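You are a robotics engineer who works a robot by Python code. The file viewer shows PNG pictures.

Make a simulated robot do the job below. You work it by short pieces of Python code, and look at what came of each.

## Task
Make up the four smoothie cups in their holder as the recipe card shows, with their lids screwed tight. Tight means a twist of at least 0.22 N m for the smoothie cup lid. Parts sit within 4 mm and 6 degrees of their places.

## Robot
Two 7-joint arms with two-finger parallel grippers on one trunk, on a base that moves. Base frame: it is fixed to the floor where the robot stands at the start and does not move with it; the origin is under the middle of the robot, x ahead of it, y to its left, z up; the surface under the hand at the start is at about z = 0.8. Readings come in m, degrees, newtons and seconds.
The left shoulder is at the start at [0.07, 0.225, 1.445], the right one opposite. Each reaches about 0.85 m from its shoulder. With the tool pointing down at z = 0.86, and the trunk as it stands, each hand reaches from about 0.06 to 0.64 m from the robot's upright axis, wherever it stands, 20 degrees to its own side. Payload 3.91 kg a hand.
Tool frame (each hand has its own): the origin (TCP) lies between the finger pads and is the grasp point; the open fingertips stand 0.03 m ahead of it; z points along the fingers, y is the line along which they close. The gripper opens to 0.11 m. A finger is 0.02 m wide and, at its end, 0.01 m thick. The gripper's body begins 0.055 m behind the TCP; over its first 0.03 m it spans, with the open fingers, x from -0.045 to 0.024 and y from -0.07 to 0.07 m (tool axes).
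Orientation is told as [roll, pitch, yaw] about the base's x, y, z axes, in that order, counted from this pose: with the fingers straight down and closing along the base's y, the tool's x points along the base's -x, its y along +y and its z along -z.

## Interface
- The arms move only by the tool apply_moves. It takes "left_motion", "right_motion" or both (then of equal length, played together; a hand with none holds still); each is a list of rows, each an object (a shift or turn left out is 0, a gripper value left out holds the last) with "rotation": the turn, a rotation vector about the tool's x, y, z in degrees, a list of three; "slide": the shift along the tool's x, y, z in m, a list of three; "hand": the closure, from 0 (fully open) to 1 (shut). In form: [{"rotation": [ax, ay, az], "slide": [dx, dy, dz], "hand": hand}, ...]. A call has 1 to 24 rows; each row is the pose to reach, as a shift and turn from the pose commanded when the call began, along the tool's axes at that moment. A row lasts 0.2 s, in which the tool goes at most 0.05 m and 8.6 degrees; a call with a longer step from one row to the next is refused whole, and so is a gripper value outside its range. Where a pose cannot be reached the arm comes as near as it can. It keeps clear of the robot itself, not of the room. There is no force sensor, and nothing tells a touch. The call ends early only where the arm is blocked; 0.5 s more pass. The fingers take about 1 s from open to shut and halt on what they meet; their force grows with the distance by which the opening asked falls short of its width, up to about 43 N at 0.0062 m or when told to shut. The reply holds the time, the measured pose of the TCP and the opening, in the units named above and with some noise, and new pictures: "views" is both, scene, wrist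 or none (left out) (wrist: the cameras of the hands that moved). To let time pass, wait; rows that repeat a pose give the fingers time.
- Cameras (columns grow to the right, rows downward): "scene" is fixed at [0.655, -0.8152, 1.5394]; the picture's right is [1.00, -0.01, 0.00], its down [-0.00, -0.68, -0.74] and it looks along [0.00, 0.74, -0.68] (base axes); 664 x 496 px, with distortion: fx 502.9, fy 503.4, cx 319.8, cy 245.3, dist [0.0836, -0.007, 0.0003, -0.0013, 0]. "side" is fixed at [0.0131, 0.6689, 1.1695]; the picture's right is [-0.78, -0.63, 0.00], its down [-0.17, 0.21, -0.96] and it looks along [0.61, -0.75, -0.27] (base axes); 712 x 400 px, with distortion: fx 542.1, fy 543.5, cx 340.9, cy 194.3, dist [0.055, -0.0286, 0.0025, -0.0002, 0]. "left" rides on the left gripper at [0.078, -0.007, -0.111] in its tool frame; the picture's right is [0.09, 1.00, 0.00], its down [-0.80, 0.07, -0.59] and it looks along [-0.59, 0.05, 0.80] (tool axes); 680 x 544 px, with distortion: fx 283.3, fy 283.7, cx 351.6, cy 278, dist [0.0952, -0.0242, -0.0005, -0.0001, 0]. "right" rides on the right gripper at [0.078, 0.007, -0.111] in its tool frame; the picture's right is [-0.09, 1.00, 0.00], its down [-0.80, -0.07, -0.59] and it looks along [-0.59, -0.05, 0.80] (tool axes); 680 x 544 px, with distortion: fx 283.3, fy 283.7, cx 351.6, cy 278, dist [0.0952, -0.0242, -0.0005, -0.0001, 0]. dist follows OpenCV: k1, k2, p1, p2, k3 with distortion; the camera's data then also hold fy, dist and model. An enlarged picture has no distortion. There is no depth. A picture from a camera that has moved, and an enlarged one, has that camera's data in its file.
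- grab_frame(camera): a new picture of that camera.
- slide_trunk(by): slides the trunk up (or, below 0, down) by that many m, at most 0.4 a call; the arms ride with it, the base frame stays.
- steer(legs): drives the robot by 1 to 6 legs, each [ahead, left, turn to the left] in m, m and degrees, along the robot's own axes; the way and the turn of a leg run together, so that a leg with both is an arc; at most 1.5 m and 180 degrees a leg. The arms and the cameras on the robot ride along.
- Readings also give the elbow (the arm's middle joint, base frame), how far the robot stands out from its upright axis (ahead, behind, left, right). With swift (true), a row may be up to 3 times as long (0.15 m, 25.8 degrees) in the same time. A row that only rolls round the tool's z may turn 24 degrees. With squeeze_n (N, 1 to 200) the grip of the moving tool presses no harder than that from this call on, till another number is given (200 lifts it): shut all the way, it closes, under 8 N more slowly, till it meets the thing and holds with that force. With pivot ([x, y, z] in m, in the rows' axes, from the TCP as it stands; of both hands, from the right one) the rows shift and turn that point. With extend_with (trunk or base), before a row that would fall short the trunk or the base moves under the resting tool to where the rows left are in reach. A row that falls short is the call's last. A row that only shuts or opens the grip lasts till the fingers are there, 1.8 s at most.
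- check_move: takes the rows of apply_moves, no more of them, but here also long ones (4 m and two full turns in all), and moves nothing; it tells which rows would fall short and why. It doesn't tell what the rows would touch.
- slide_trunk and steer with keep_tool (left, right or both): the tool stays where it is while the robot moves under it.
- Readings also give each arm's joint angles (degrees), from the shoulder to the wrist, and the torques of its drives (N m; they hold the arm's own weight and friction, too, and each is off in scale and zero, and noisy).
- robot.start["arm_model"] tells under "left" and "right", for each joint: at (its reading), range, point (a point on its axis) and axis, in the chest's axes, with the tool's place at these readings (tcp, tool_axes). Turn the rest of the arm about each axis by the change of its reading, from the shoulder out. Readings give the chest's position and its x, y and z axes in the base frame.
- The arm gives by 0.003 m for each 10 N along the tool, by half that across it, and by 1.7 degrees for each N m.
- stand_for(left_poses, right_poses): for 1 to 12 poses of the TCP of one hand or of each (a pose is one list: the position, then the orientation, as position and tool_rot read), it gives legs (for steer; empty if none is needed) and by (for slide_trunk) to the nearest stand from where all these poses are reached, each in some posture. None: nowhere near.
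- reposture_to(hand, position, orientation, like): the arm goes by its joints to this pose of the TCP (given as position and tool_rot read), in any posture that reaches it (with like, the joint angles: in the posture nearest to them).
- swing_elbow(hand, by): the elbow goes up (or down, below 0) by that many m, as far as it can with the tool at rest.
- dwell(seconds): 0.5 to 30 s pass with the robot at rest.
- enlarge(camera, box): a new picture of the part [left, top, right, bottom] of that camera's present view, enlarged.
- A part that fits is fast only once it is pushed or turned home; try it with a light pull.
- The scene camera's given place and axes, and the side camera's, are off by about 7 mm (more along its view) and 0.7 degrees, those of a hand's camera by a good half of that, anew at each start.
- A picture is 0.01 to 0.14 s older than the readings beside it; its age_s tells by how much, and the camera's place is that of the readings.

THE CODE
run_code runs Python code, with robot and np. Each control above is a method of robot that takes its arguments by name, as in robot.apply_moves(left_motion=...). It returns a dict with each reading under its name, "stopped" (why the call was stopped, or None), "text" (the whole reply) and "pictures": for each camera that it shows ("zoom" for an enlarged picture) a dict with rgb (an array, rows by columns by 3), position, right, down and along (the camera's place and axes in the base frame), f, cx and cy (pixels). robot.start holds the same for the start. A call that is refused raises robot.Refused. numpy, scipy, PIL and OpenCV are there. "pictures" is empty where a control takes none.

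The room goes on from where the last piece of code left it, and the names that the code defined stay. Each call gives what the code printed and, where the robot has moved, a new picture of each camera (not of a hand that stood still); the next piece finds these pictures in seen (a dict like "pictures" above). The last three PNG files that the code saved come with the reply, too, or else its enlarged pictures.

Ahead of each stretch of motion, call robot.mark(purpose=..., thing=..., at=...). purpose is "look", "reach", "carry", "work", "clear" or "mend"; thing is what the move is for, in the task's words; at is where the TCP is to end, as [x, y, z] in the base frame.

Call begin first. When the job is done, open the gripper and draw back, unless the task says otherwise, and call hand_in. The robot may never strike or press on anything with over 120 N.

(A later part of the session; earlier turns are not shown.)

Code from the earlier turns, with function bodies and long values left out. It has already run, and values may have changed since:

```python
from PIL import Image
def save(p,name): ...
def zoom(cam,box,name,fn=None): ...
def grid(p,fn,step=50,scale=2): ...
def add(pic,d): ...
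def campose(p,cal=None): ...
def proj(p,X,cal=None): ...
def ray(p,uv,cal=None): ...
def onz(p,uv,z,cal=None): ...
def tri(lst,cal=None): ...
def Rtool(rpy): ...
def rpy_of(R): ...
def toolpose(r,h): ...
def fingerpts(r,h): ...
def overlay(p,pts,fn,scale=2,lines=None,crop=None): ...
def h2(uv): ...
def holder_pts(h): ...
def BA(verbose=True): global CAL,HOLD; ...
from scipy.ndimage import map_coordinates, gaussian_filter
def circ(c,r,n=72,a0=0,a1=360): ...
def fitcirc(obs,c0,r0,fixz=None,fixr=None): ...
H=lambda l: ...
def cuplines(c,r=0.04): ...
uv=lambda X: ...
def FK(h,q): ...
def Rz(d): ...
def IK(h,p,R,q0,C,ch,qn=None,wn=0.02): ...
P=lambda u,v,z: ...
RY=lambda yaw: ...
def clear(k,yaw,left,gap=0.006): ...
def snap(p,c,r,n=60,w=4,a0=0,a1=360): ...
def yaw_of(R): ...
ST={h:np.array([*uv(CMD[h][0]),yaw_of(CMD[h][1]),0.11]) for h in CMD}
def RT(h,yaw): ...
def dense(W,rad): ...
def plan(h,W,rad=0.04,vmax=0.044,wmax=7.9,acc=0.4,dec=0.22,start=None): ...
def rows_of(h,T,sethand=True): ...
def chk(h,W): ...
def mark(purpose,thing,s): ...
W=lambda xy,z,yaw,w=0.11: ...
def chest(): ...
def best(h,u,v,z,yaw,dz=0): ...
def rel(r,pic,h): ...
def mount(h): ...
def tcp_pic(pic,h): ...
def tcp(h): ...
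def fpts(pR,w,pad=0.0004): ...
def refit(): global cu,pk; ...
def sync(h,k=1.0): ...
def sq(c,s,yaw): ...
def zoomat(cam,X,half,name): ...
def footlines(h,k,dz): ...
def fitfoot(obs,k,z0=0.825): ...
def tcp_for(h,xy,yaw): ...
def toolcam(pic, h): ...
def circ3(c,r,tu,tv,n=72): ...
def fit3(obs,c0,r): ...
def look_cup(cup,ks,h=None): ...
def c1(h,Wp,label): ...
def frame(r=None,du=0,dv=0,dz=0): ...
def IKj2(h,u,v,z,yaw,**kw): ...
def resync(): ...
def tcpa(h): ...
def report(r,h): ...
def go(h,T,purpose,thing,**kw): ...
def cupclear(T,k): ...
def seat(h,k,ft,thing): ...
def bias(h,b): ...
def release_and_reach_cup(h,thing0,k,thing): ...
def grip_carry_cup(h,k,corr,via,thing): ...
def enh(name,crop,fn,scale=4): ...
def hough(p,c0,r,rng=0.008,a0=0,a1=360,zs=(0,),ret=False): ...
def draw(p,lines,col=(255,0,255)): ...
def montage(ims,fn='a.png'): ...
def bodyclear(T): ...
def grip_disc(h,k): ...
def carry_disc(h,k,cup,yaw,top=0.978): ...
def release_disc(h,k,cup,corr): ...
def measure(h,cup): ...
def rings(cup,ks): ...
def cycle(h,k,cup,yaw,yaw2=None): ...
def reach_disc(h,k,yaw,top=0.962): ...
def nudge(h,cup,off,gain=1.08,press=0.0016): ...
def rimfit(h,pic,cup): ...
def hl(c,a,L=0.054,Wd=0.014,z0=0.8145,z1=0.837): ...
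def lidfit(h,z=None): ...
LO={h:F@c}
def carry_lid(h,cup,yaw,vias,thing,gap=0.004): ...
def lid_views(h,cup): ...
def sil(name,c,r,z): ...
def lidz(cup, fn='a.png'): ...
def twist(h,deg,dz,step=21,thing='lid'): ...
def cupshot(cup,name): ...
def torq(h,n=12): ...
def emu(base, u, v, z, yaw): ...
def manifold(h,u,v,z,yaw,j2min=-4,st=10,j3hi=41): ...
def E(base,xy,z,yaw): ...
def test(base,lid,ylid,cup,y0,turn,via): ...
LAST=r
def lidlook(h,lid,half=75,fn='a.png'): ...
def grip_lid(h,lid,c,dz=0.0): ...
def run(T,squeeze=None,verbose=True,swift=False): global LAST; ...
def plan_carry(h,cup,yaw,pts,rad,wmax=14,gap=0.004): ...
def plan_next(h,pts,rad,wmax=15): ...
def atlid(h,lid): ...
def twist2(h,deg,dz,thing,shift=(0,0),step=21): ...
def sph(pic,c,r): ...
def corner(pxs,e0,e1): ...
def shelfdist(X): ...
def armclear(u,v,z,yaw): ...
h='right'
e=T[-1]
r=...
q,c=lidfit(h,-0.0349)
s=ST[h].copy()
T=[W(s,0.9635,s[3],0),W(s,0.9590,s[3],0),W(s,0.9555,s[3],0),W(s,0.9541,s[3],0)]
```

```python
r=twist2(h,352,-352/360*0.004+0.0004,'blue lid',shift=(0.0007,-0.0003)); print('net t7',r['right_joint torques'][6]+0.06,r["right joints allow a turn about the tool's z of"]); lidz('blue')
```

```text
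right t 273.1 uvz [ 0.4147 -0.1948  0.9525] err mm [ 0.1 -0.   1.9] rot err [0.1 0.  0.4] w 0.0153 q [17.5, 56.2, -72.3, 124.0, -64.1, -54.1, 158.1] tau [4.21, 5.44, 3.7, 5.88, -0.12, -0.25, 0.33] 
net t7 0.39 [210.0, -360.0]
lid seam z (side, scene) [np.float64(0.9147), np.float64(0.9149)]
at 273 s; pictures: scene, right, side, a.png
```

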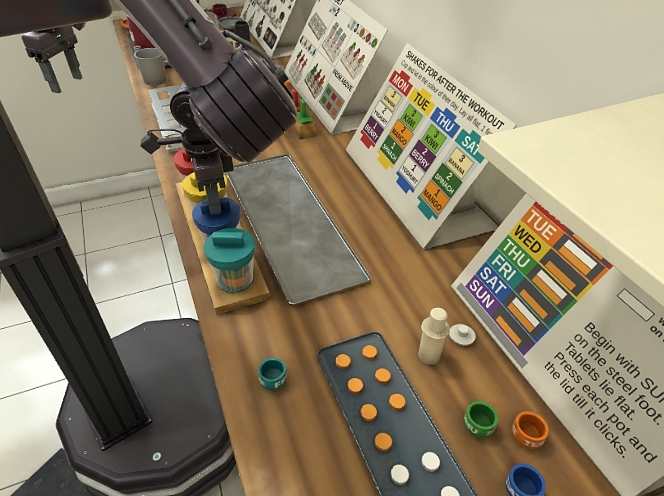

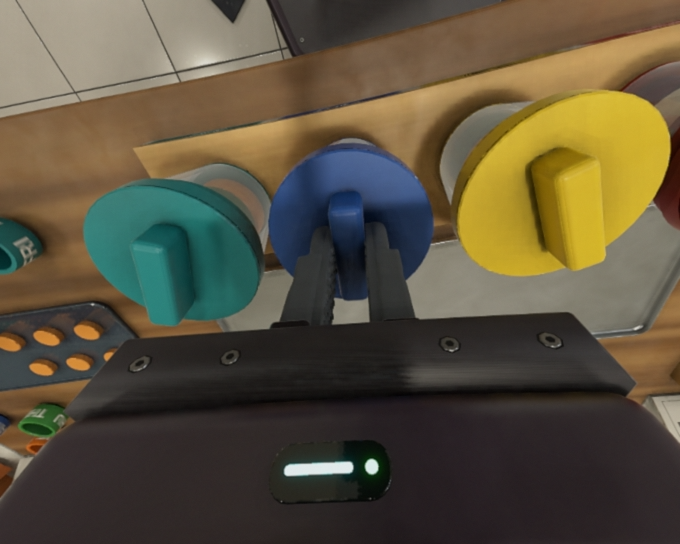

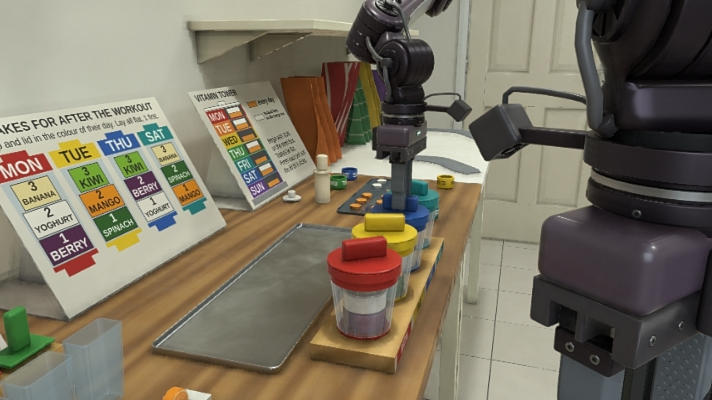

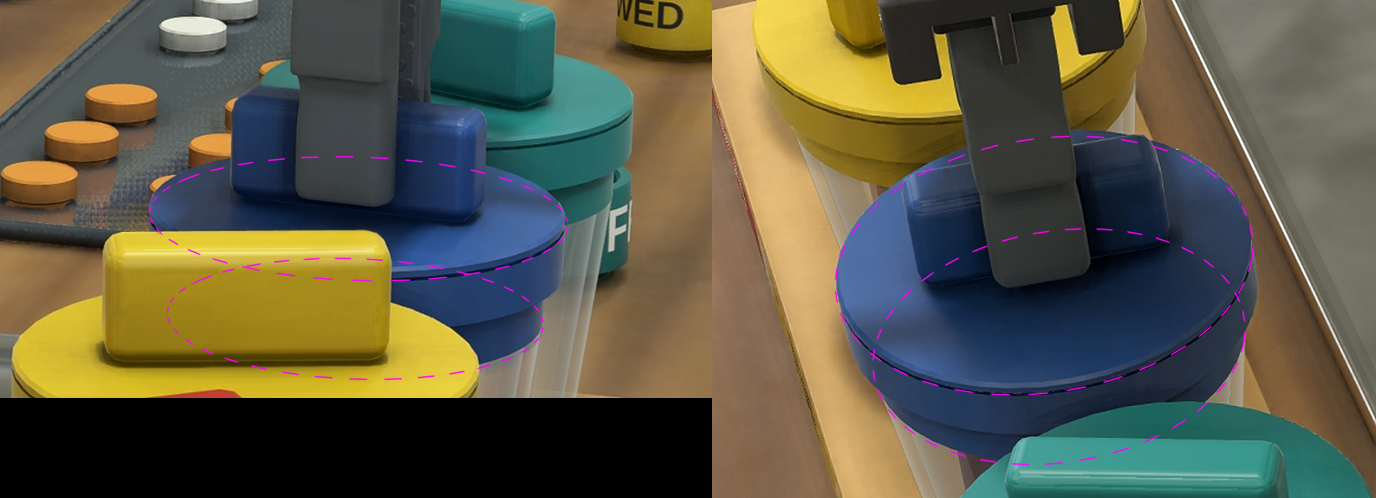

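```python
r=twist2(h,6,0,'blue lid'); print('net t7',r['right_joint torques'][6]+0.06)
s=ST[h].copy()
bx,by,bh=LAST['robot x, y, heading']; b=uv(np.array([bx,by,0.]))[:2]
for end,ye in[((0.40,-0.52),60),((0.36,-0.55),70),((0.33,-0.56),80)]:
    T=plan_next(h,[W(s,1.0,s[3]+4,0.04),W((0.46,-0.36),1.01,(s[3]+ye)/2,0.08),W(end,1.01,ye,0.11)],[0.02,0.1],wmax=8.2) if False else None
    s1=s.copy(); s1[4]=0.04
    T=np.vstack([s1,plan(h,[W(s,1.0,s[3]+4,0.04),W((0.45,-0.36),1.01,(s[3]+ye)/2,0.08),W(end,1.01,ye,0.11)],rad=[0.02,0.1],start=s1)]); c1(h,T,str(end)+str(len(T)))
```

```text
right t 273.7 uvz [ 0.4146 -0.1947  0.9527] err mm [ 0.  -0.   2.1] rot err [0.2 0.  0.7] w 0.0153 q [16.5, 56.2, -71.2, 124.0, -63.9, -54.2, 163.1] tau [4.65, 5.48, 3.58, 5.54, -0.04, -0.13, 0.39] 
net t7 0.45
(0.4, -0.52)15 : every row is in reach
(0.36, -0.55)16 : every row is in reach
(0.33, -0.56)17 : every row is in reach
at 274 s; pictures: scene, right, side
```

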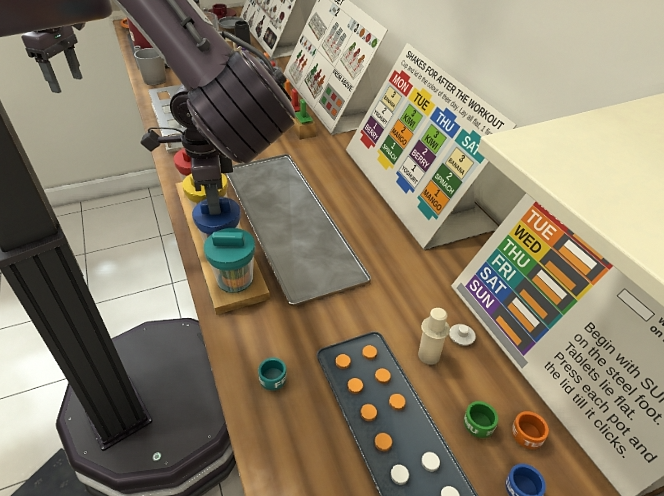

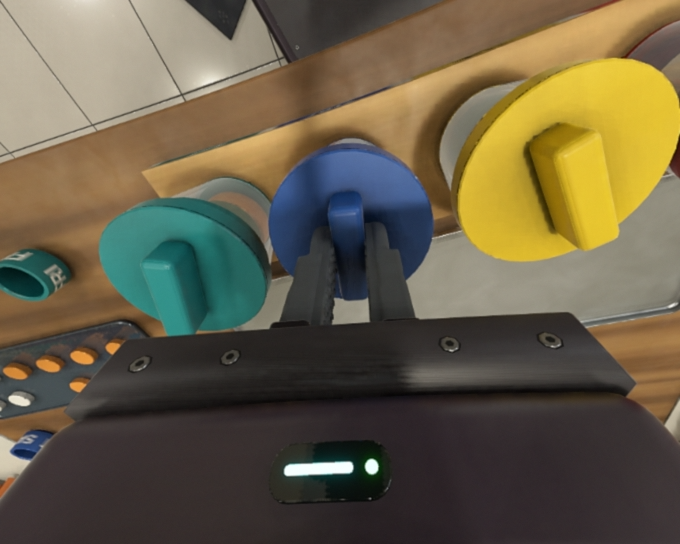

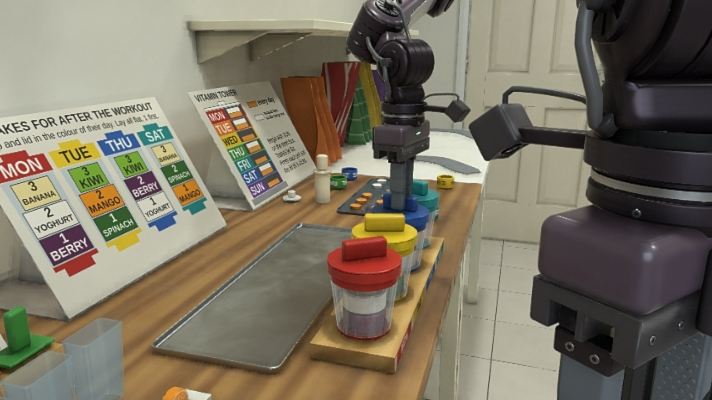

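```python
ok=False
for end,ye in[((0.27,-0.56),75),((0.29,-0.58),80),((0.33,-0.56),80)]:
    T=np.vstack([s1,plan(h,[W(s,1.0,s[3]+4,0.04),W((0.44,-0.38),1.01,(s[3]+ye)/2,0.08),W(end,1.0,ye,0.11)],rad=[0.02,0.1],start=s1)])
    r=robot.check_move(right_motion=rows_of(h,T)); print(end,len(T),r['text'][:150])
    if 'every row' in r['text']: ok=True; break
assert ok
go(h,T,'clear','blue lid')
for k in('red','yellow','blue','teal'): print(k,end=' '); lidz(k,'tmp.png')
zoom('scene',[130,120,330,330],'f1','a.png'); zoom('side',[280,165,500,385],'f2','b.png');
```

```text
(0.27, -0.56) 16 every row is in reach
right t 278.7 uvz [ 0.271  -0.5594  1.001 ] err mm [1.  0.6 1. ] rot err [ 0.   0.2 -0.1] w 0.1091 q [-20.7, 108.3, -97.8, 116.4, 28.1, -6.1, 23.9] tau [-1.65, 11.82, -2.86, 0.55, -0.2, -0.16, -0.1] 
red lid seam z (side, scene) [np.float64(0.9147), np.float64(0.9151)]
yellow lid seam z (side, scene) [np.float64(0.9151), np.float64(0.9144)]
blue lid seam z (side, scene) [np.float64(0.9145), np.float64(0.9152)]
teal lid seam z (side, scene) [np.float64(0.9145), np.float64(0.9148)]
at 279 s; pictures: scene, right, side, tmp.png, a.png, b.png
```

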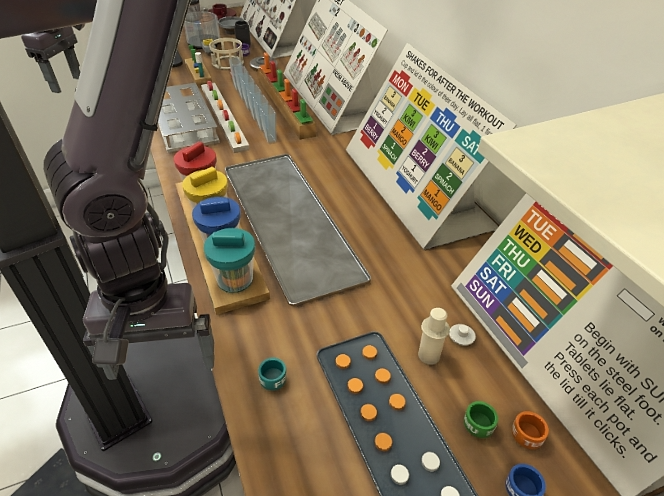

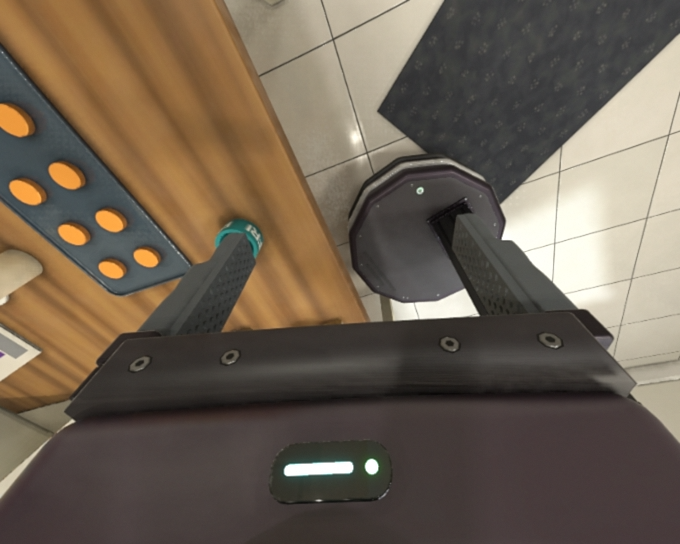

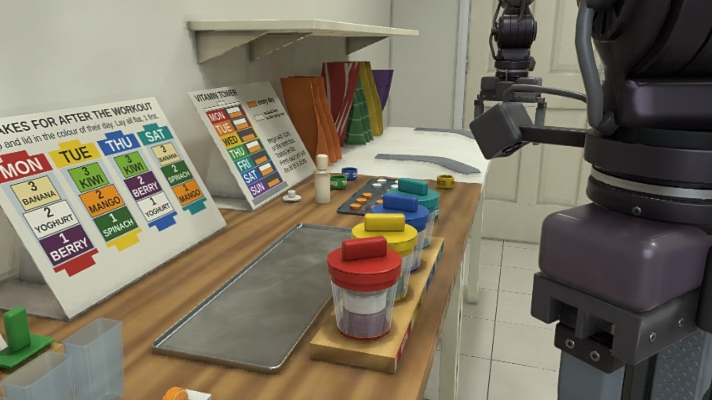

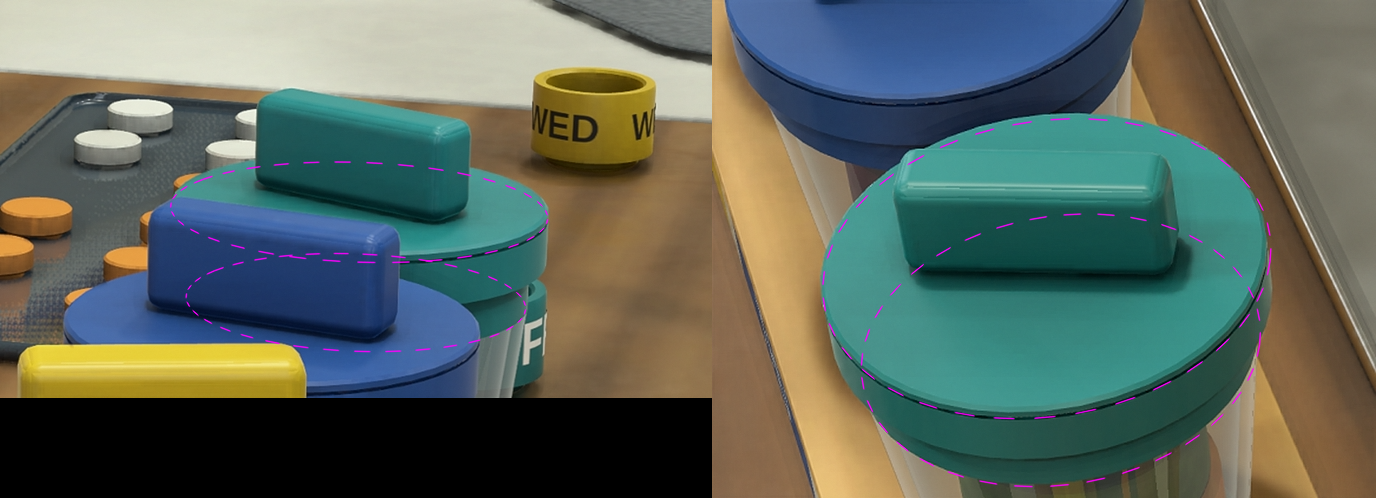

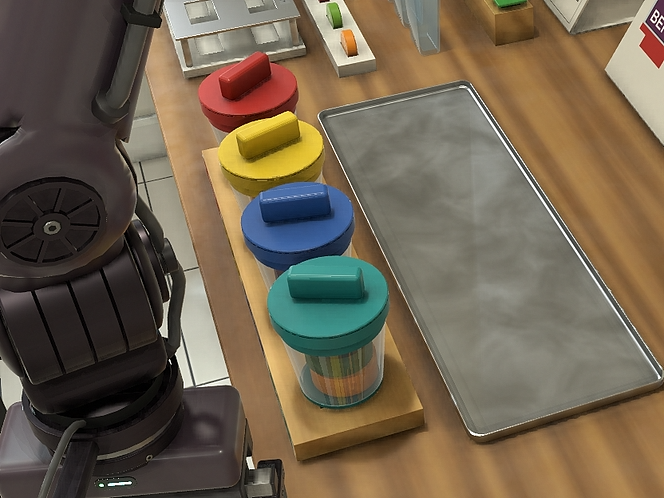

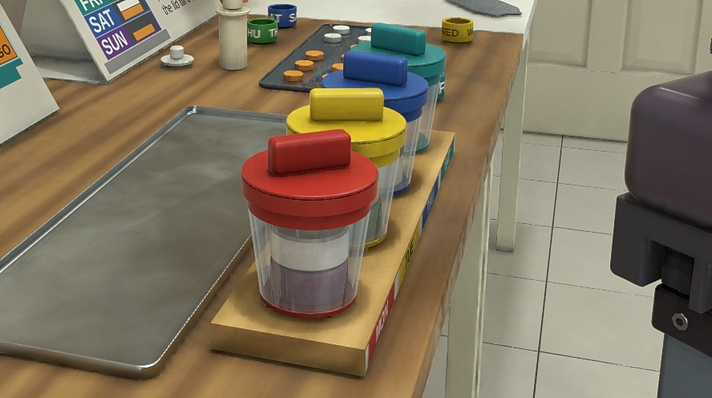

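```python
now={c:np.asarray(robot.grab_frame(camera=c)['pictures'][c]['rgb']) for c in('scene','side')}
for c,fn in(('scene','a.png'),('side','b.png')):
    a0=np.asarray(robot.start['pictures'][c]['rgb']); d=np.abs(gaussian_filter(a0.astype(float),(1,1,0))-gaussian_filter(now[c].astype(float),(1,1,0))).max(2)
    Image.fromarray(np.hstack([a0,np.repeat(np.clip(d*4,0,255)[...,None],3,2).astype(np.uint8)])).save(fn)
print(LAST['left_grip_width'],LAST['right_grip_width'])
```

```text
0.0692 0.1091
at 279 s; pictures: a.png, b.png
```

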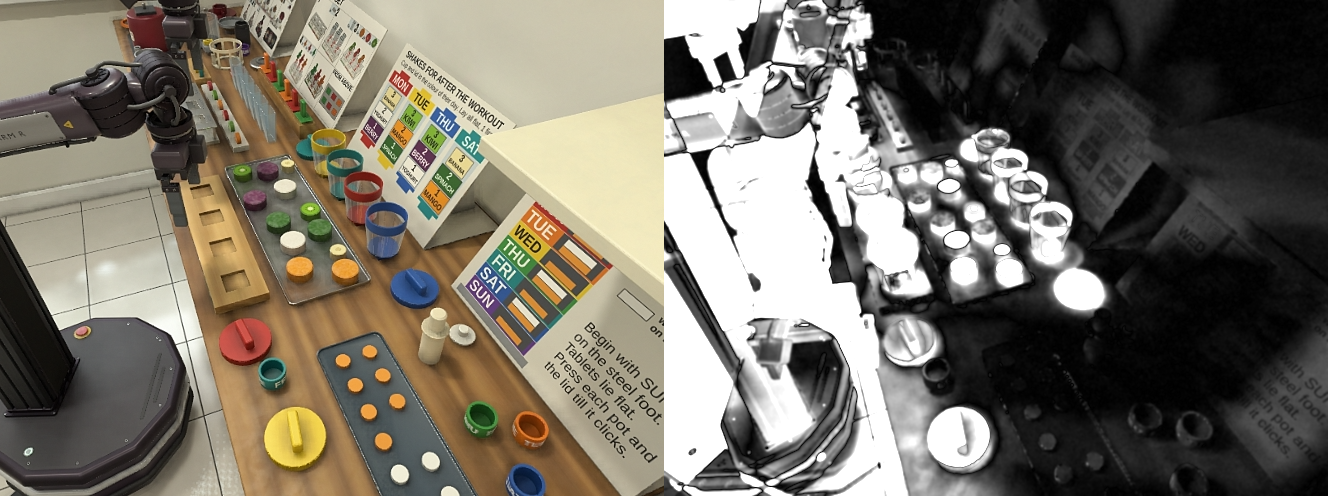

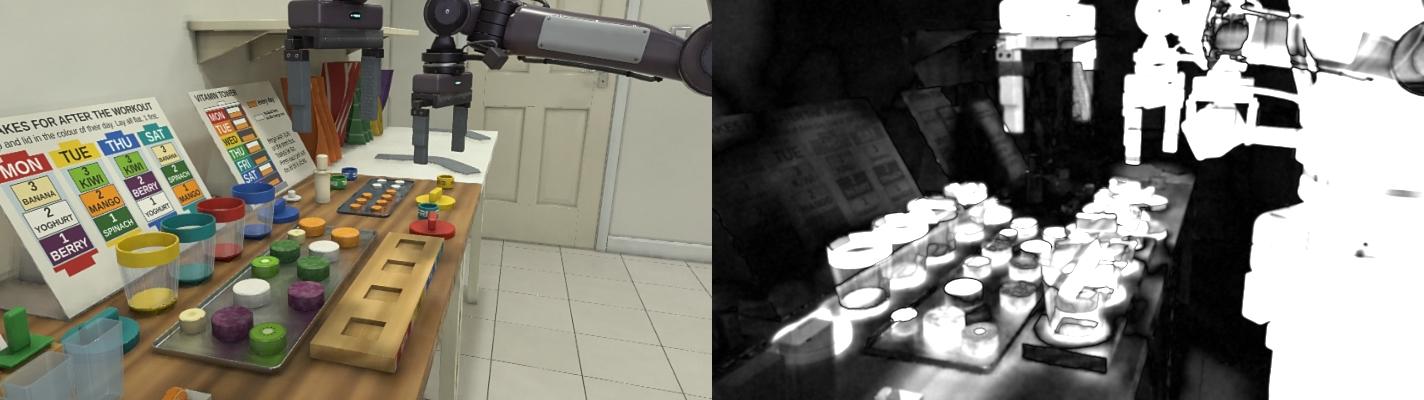

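Request:
hand_in()

```text
Handed in.
```

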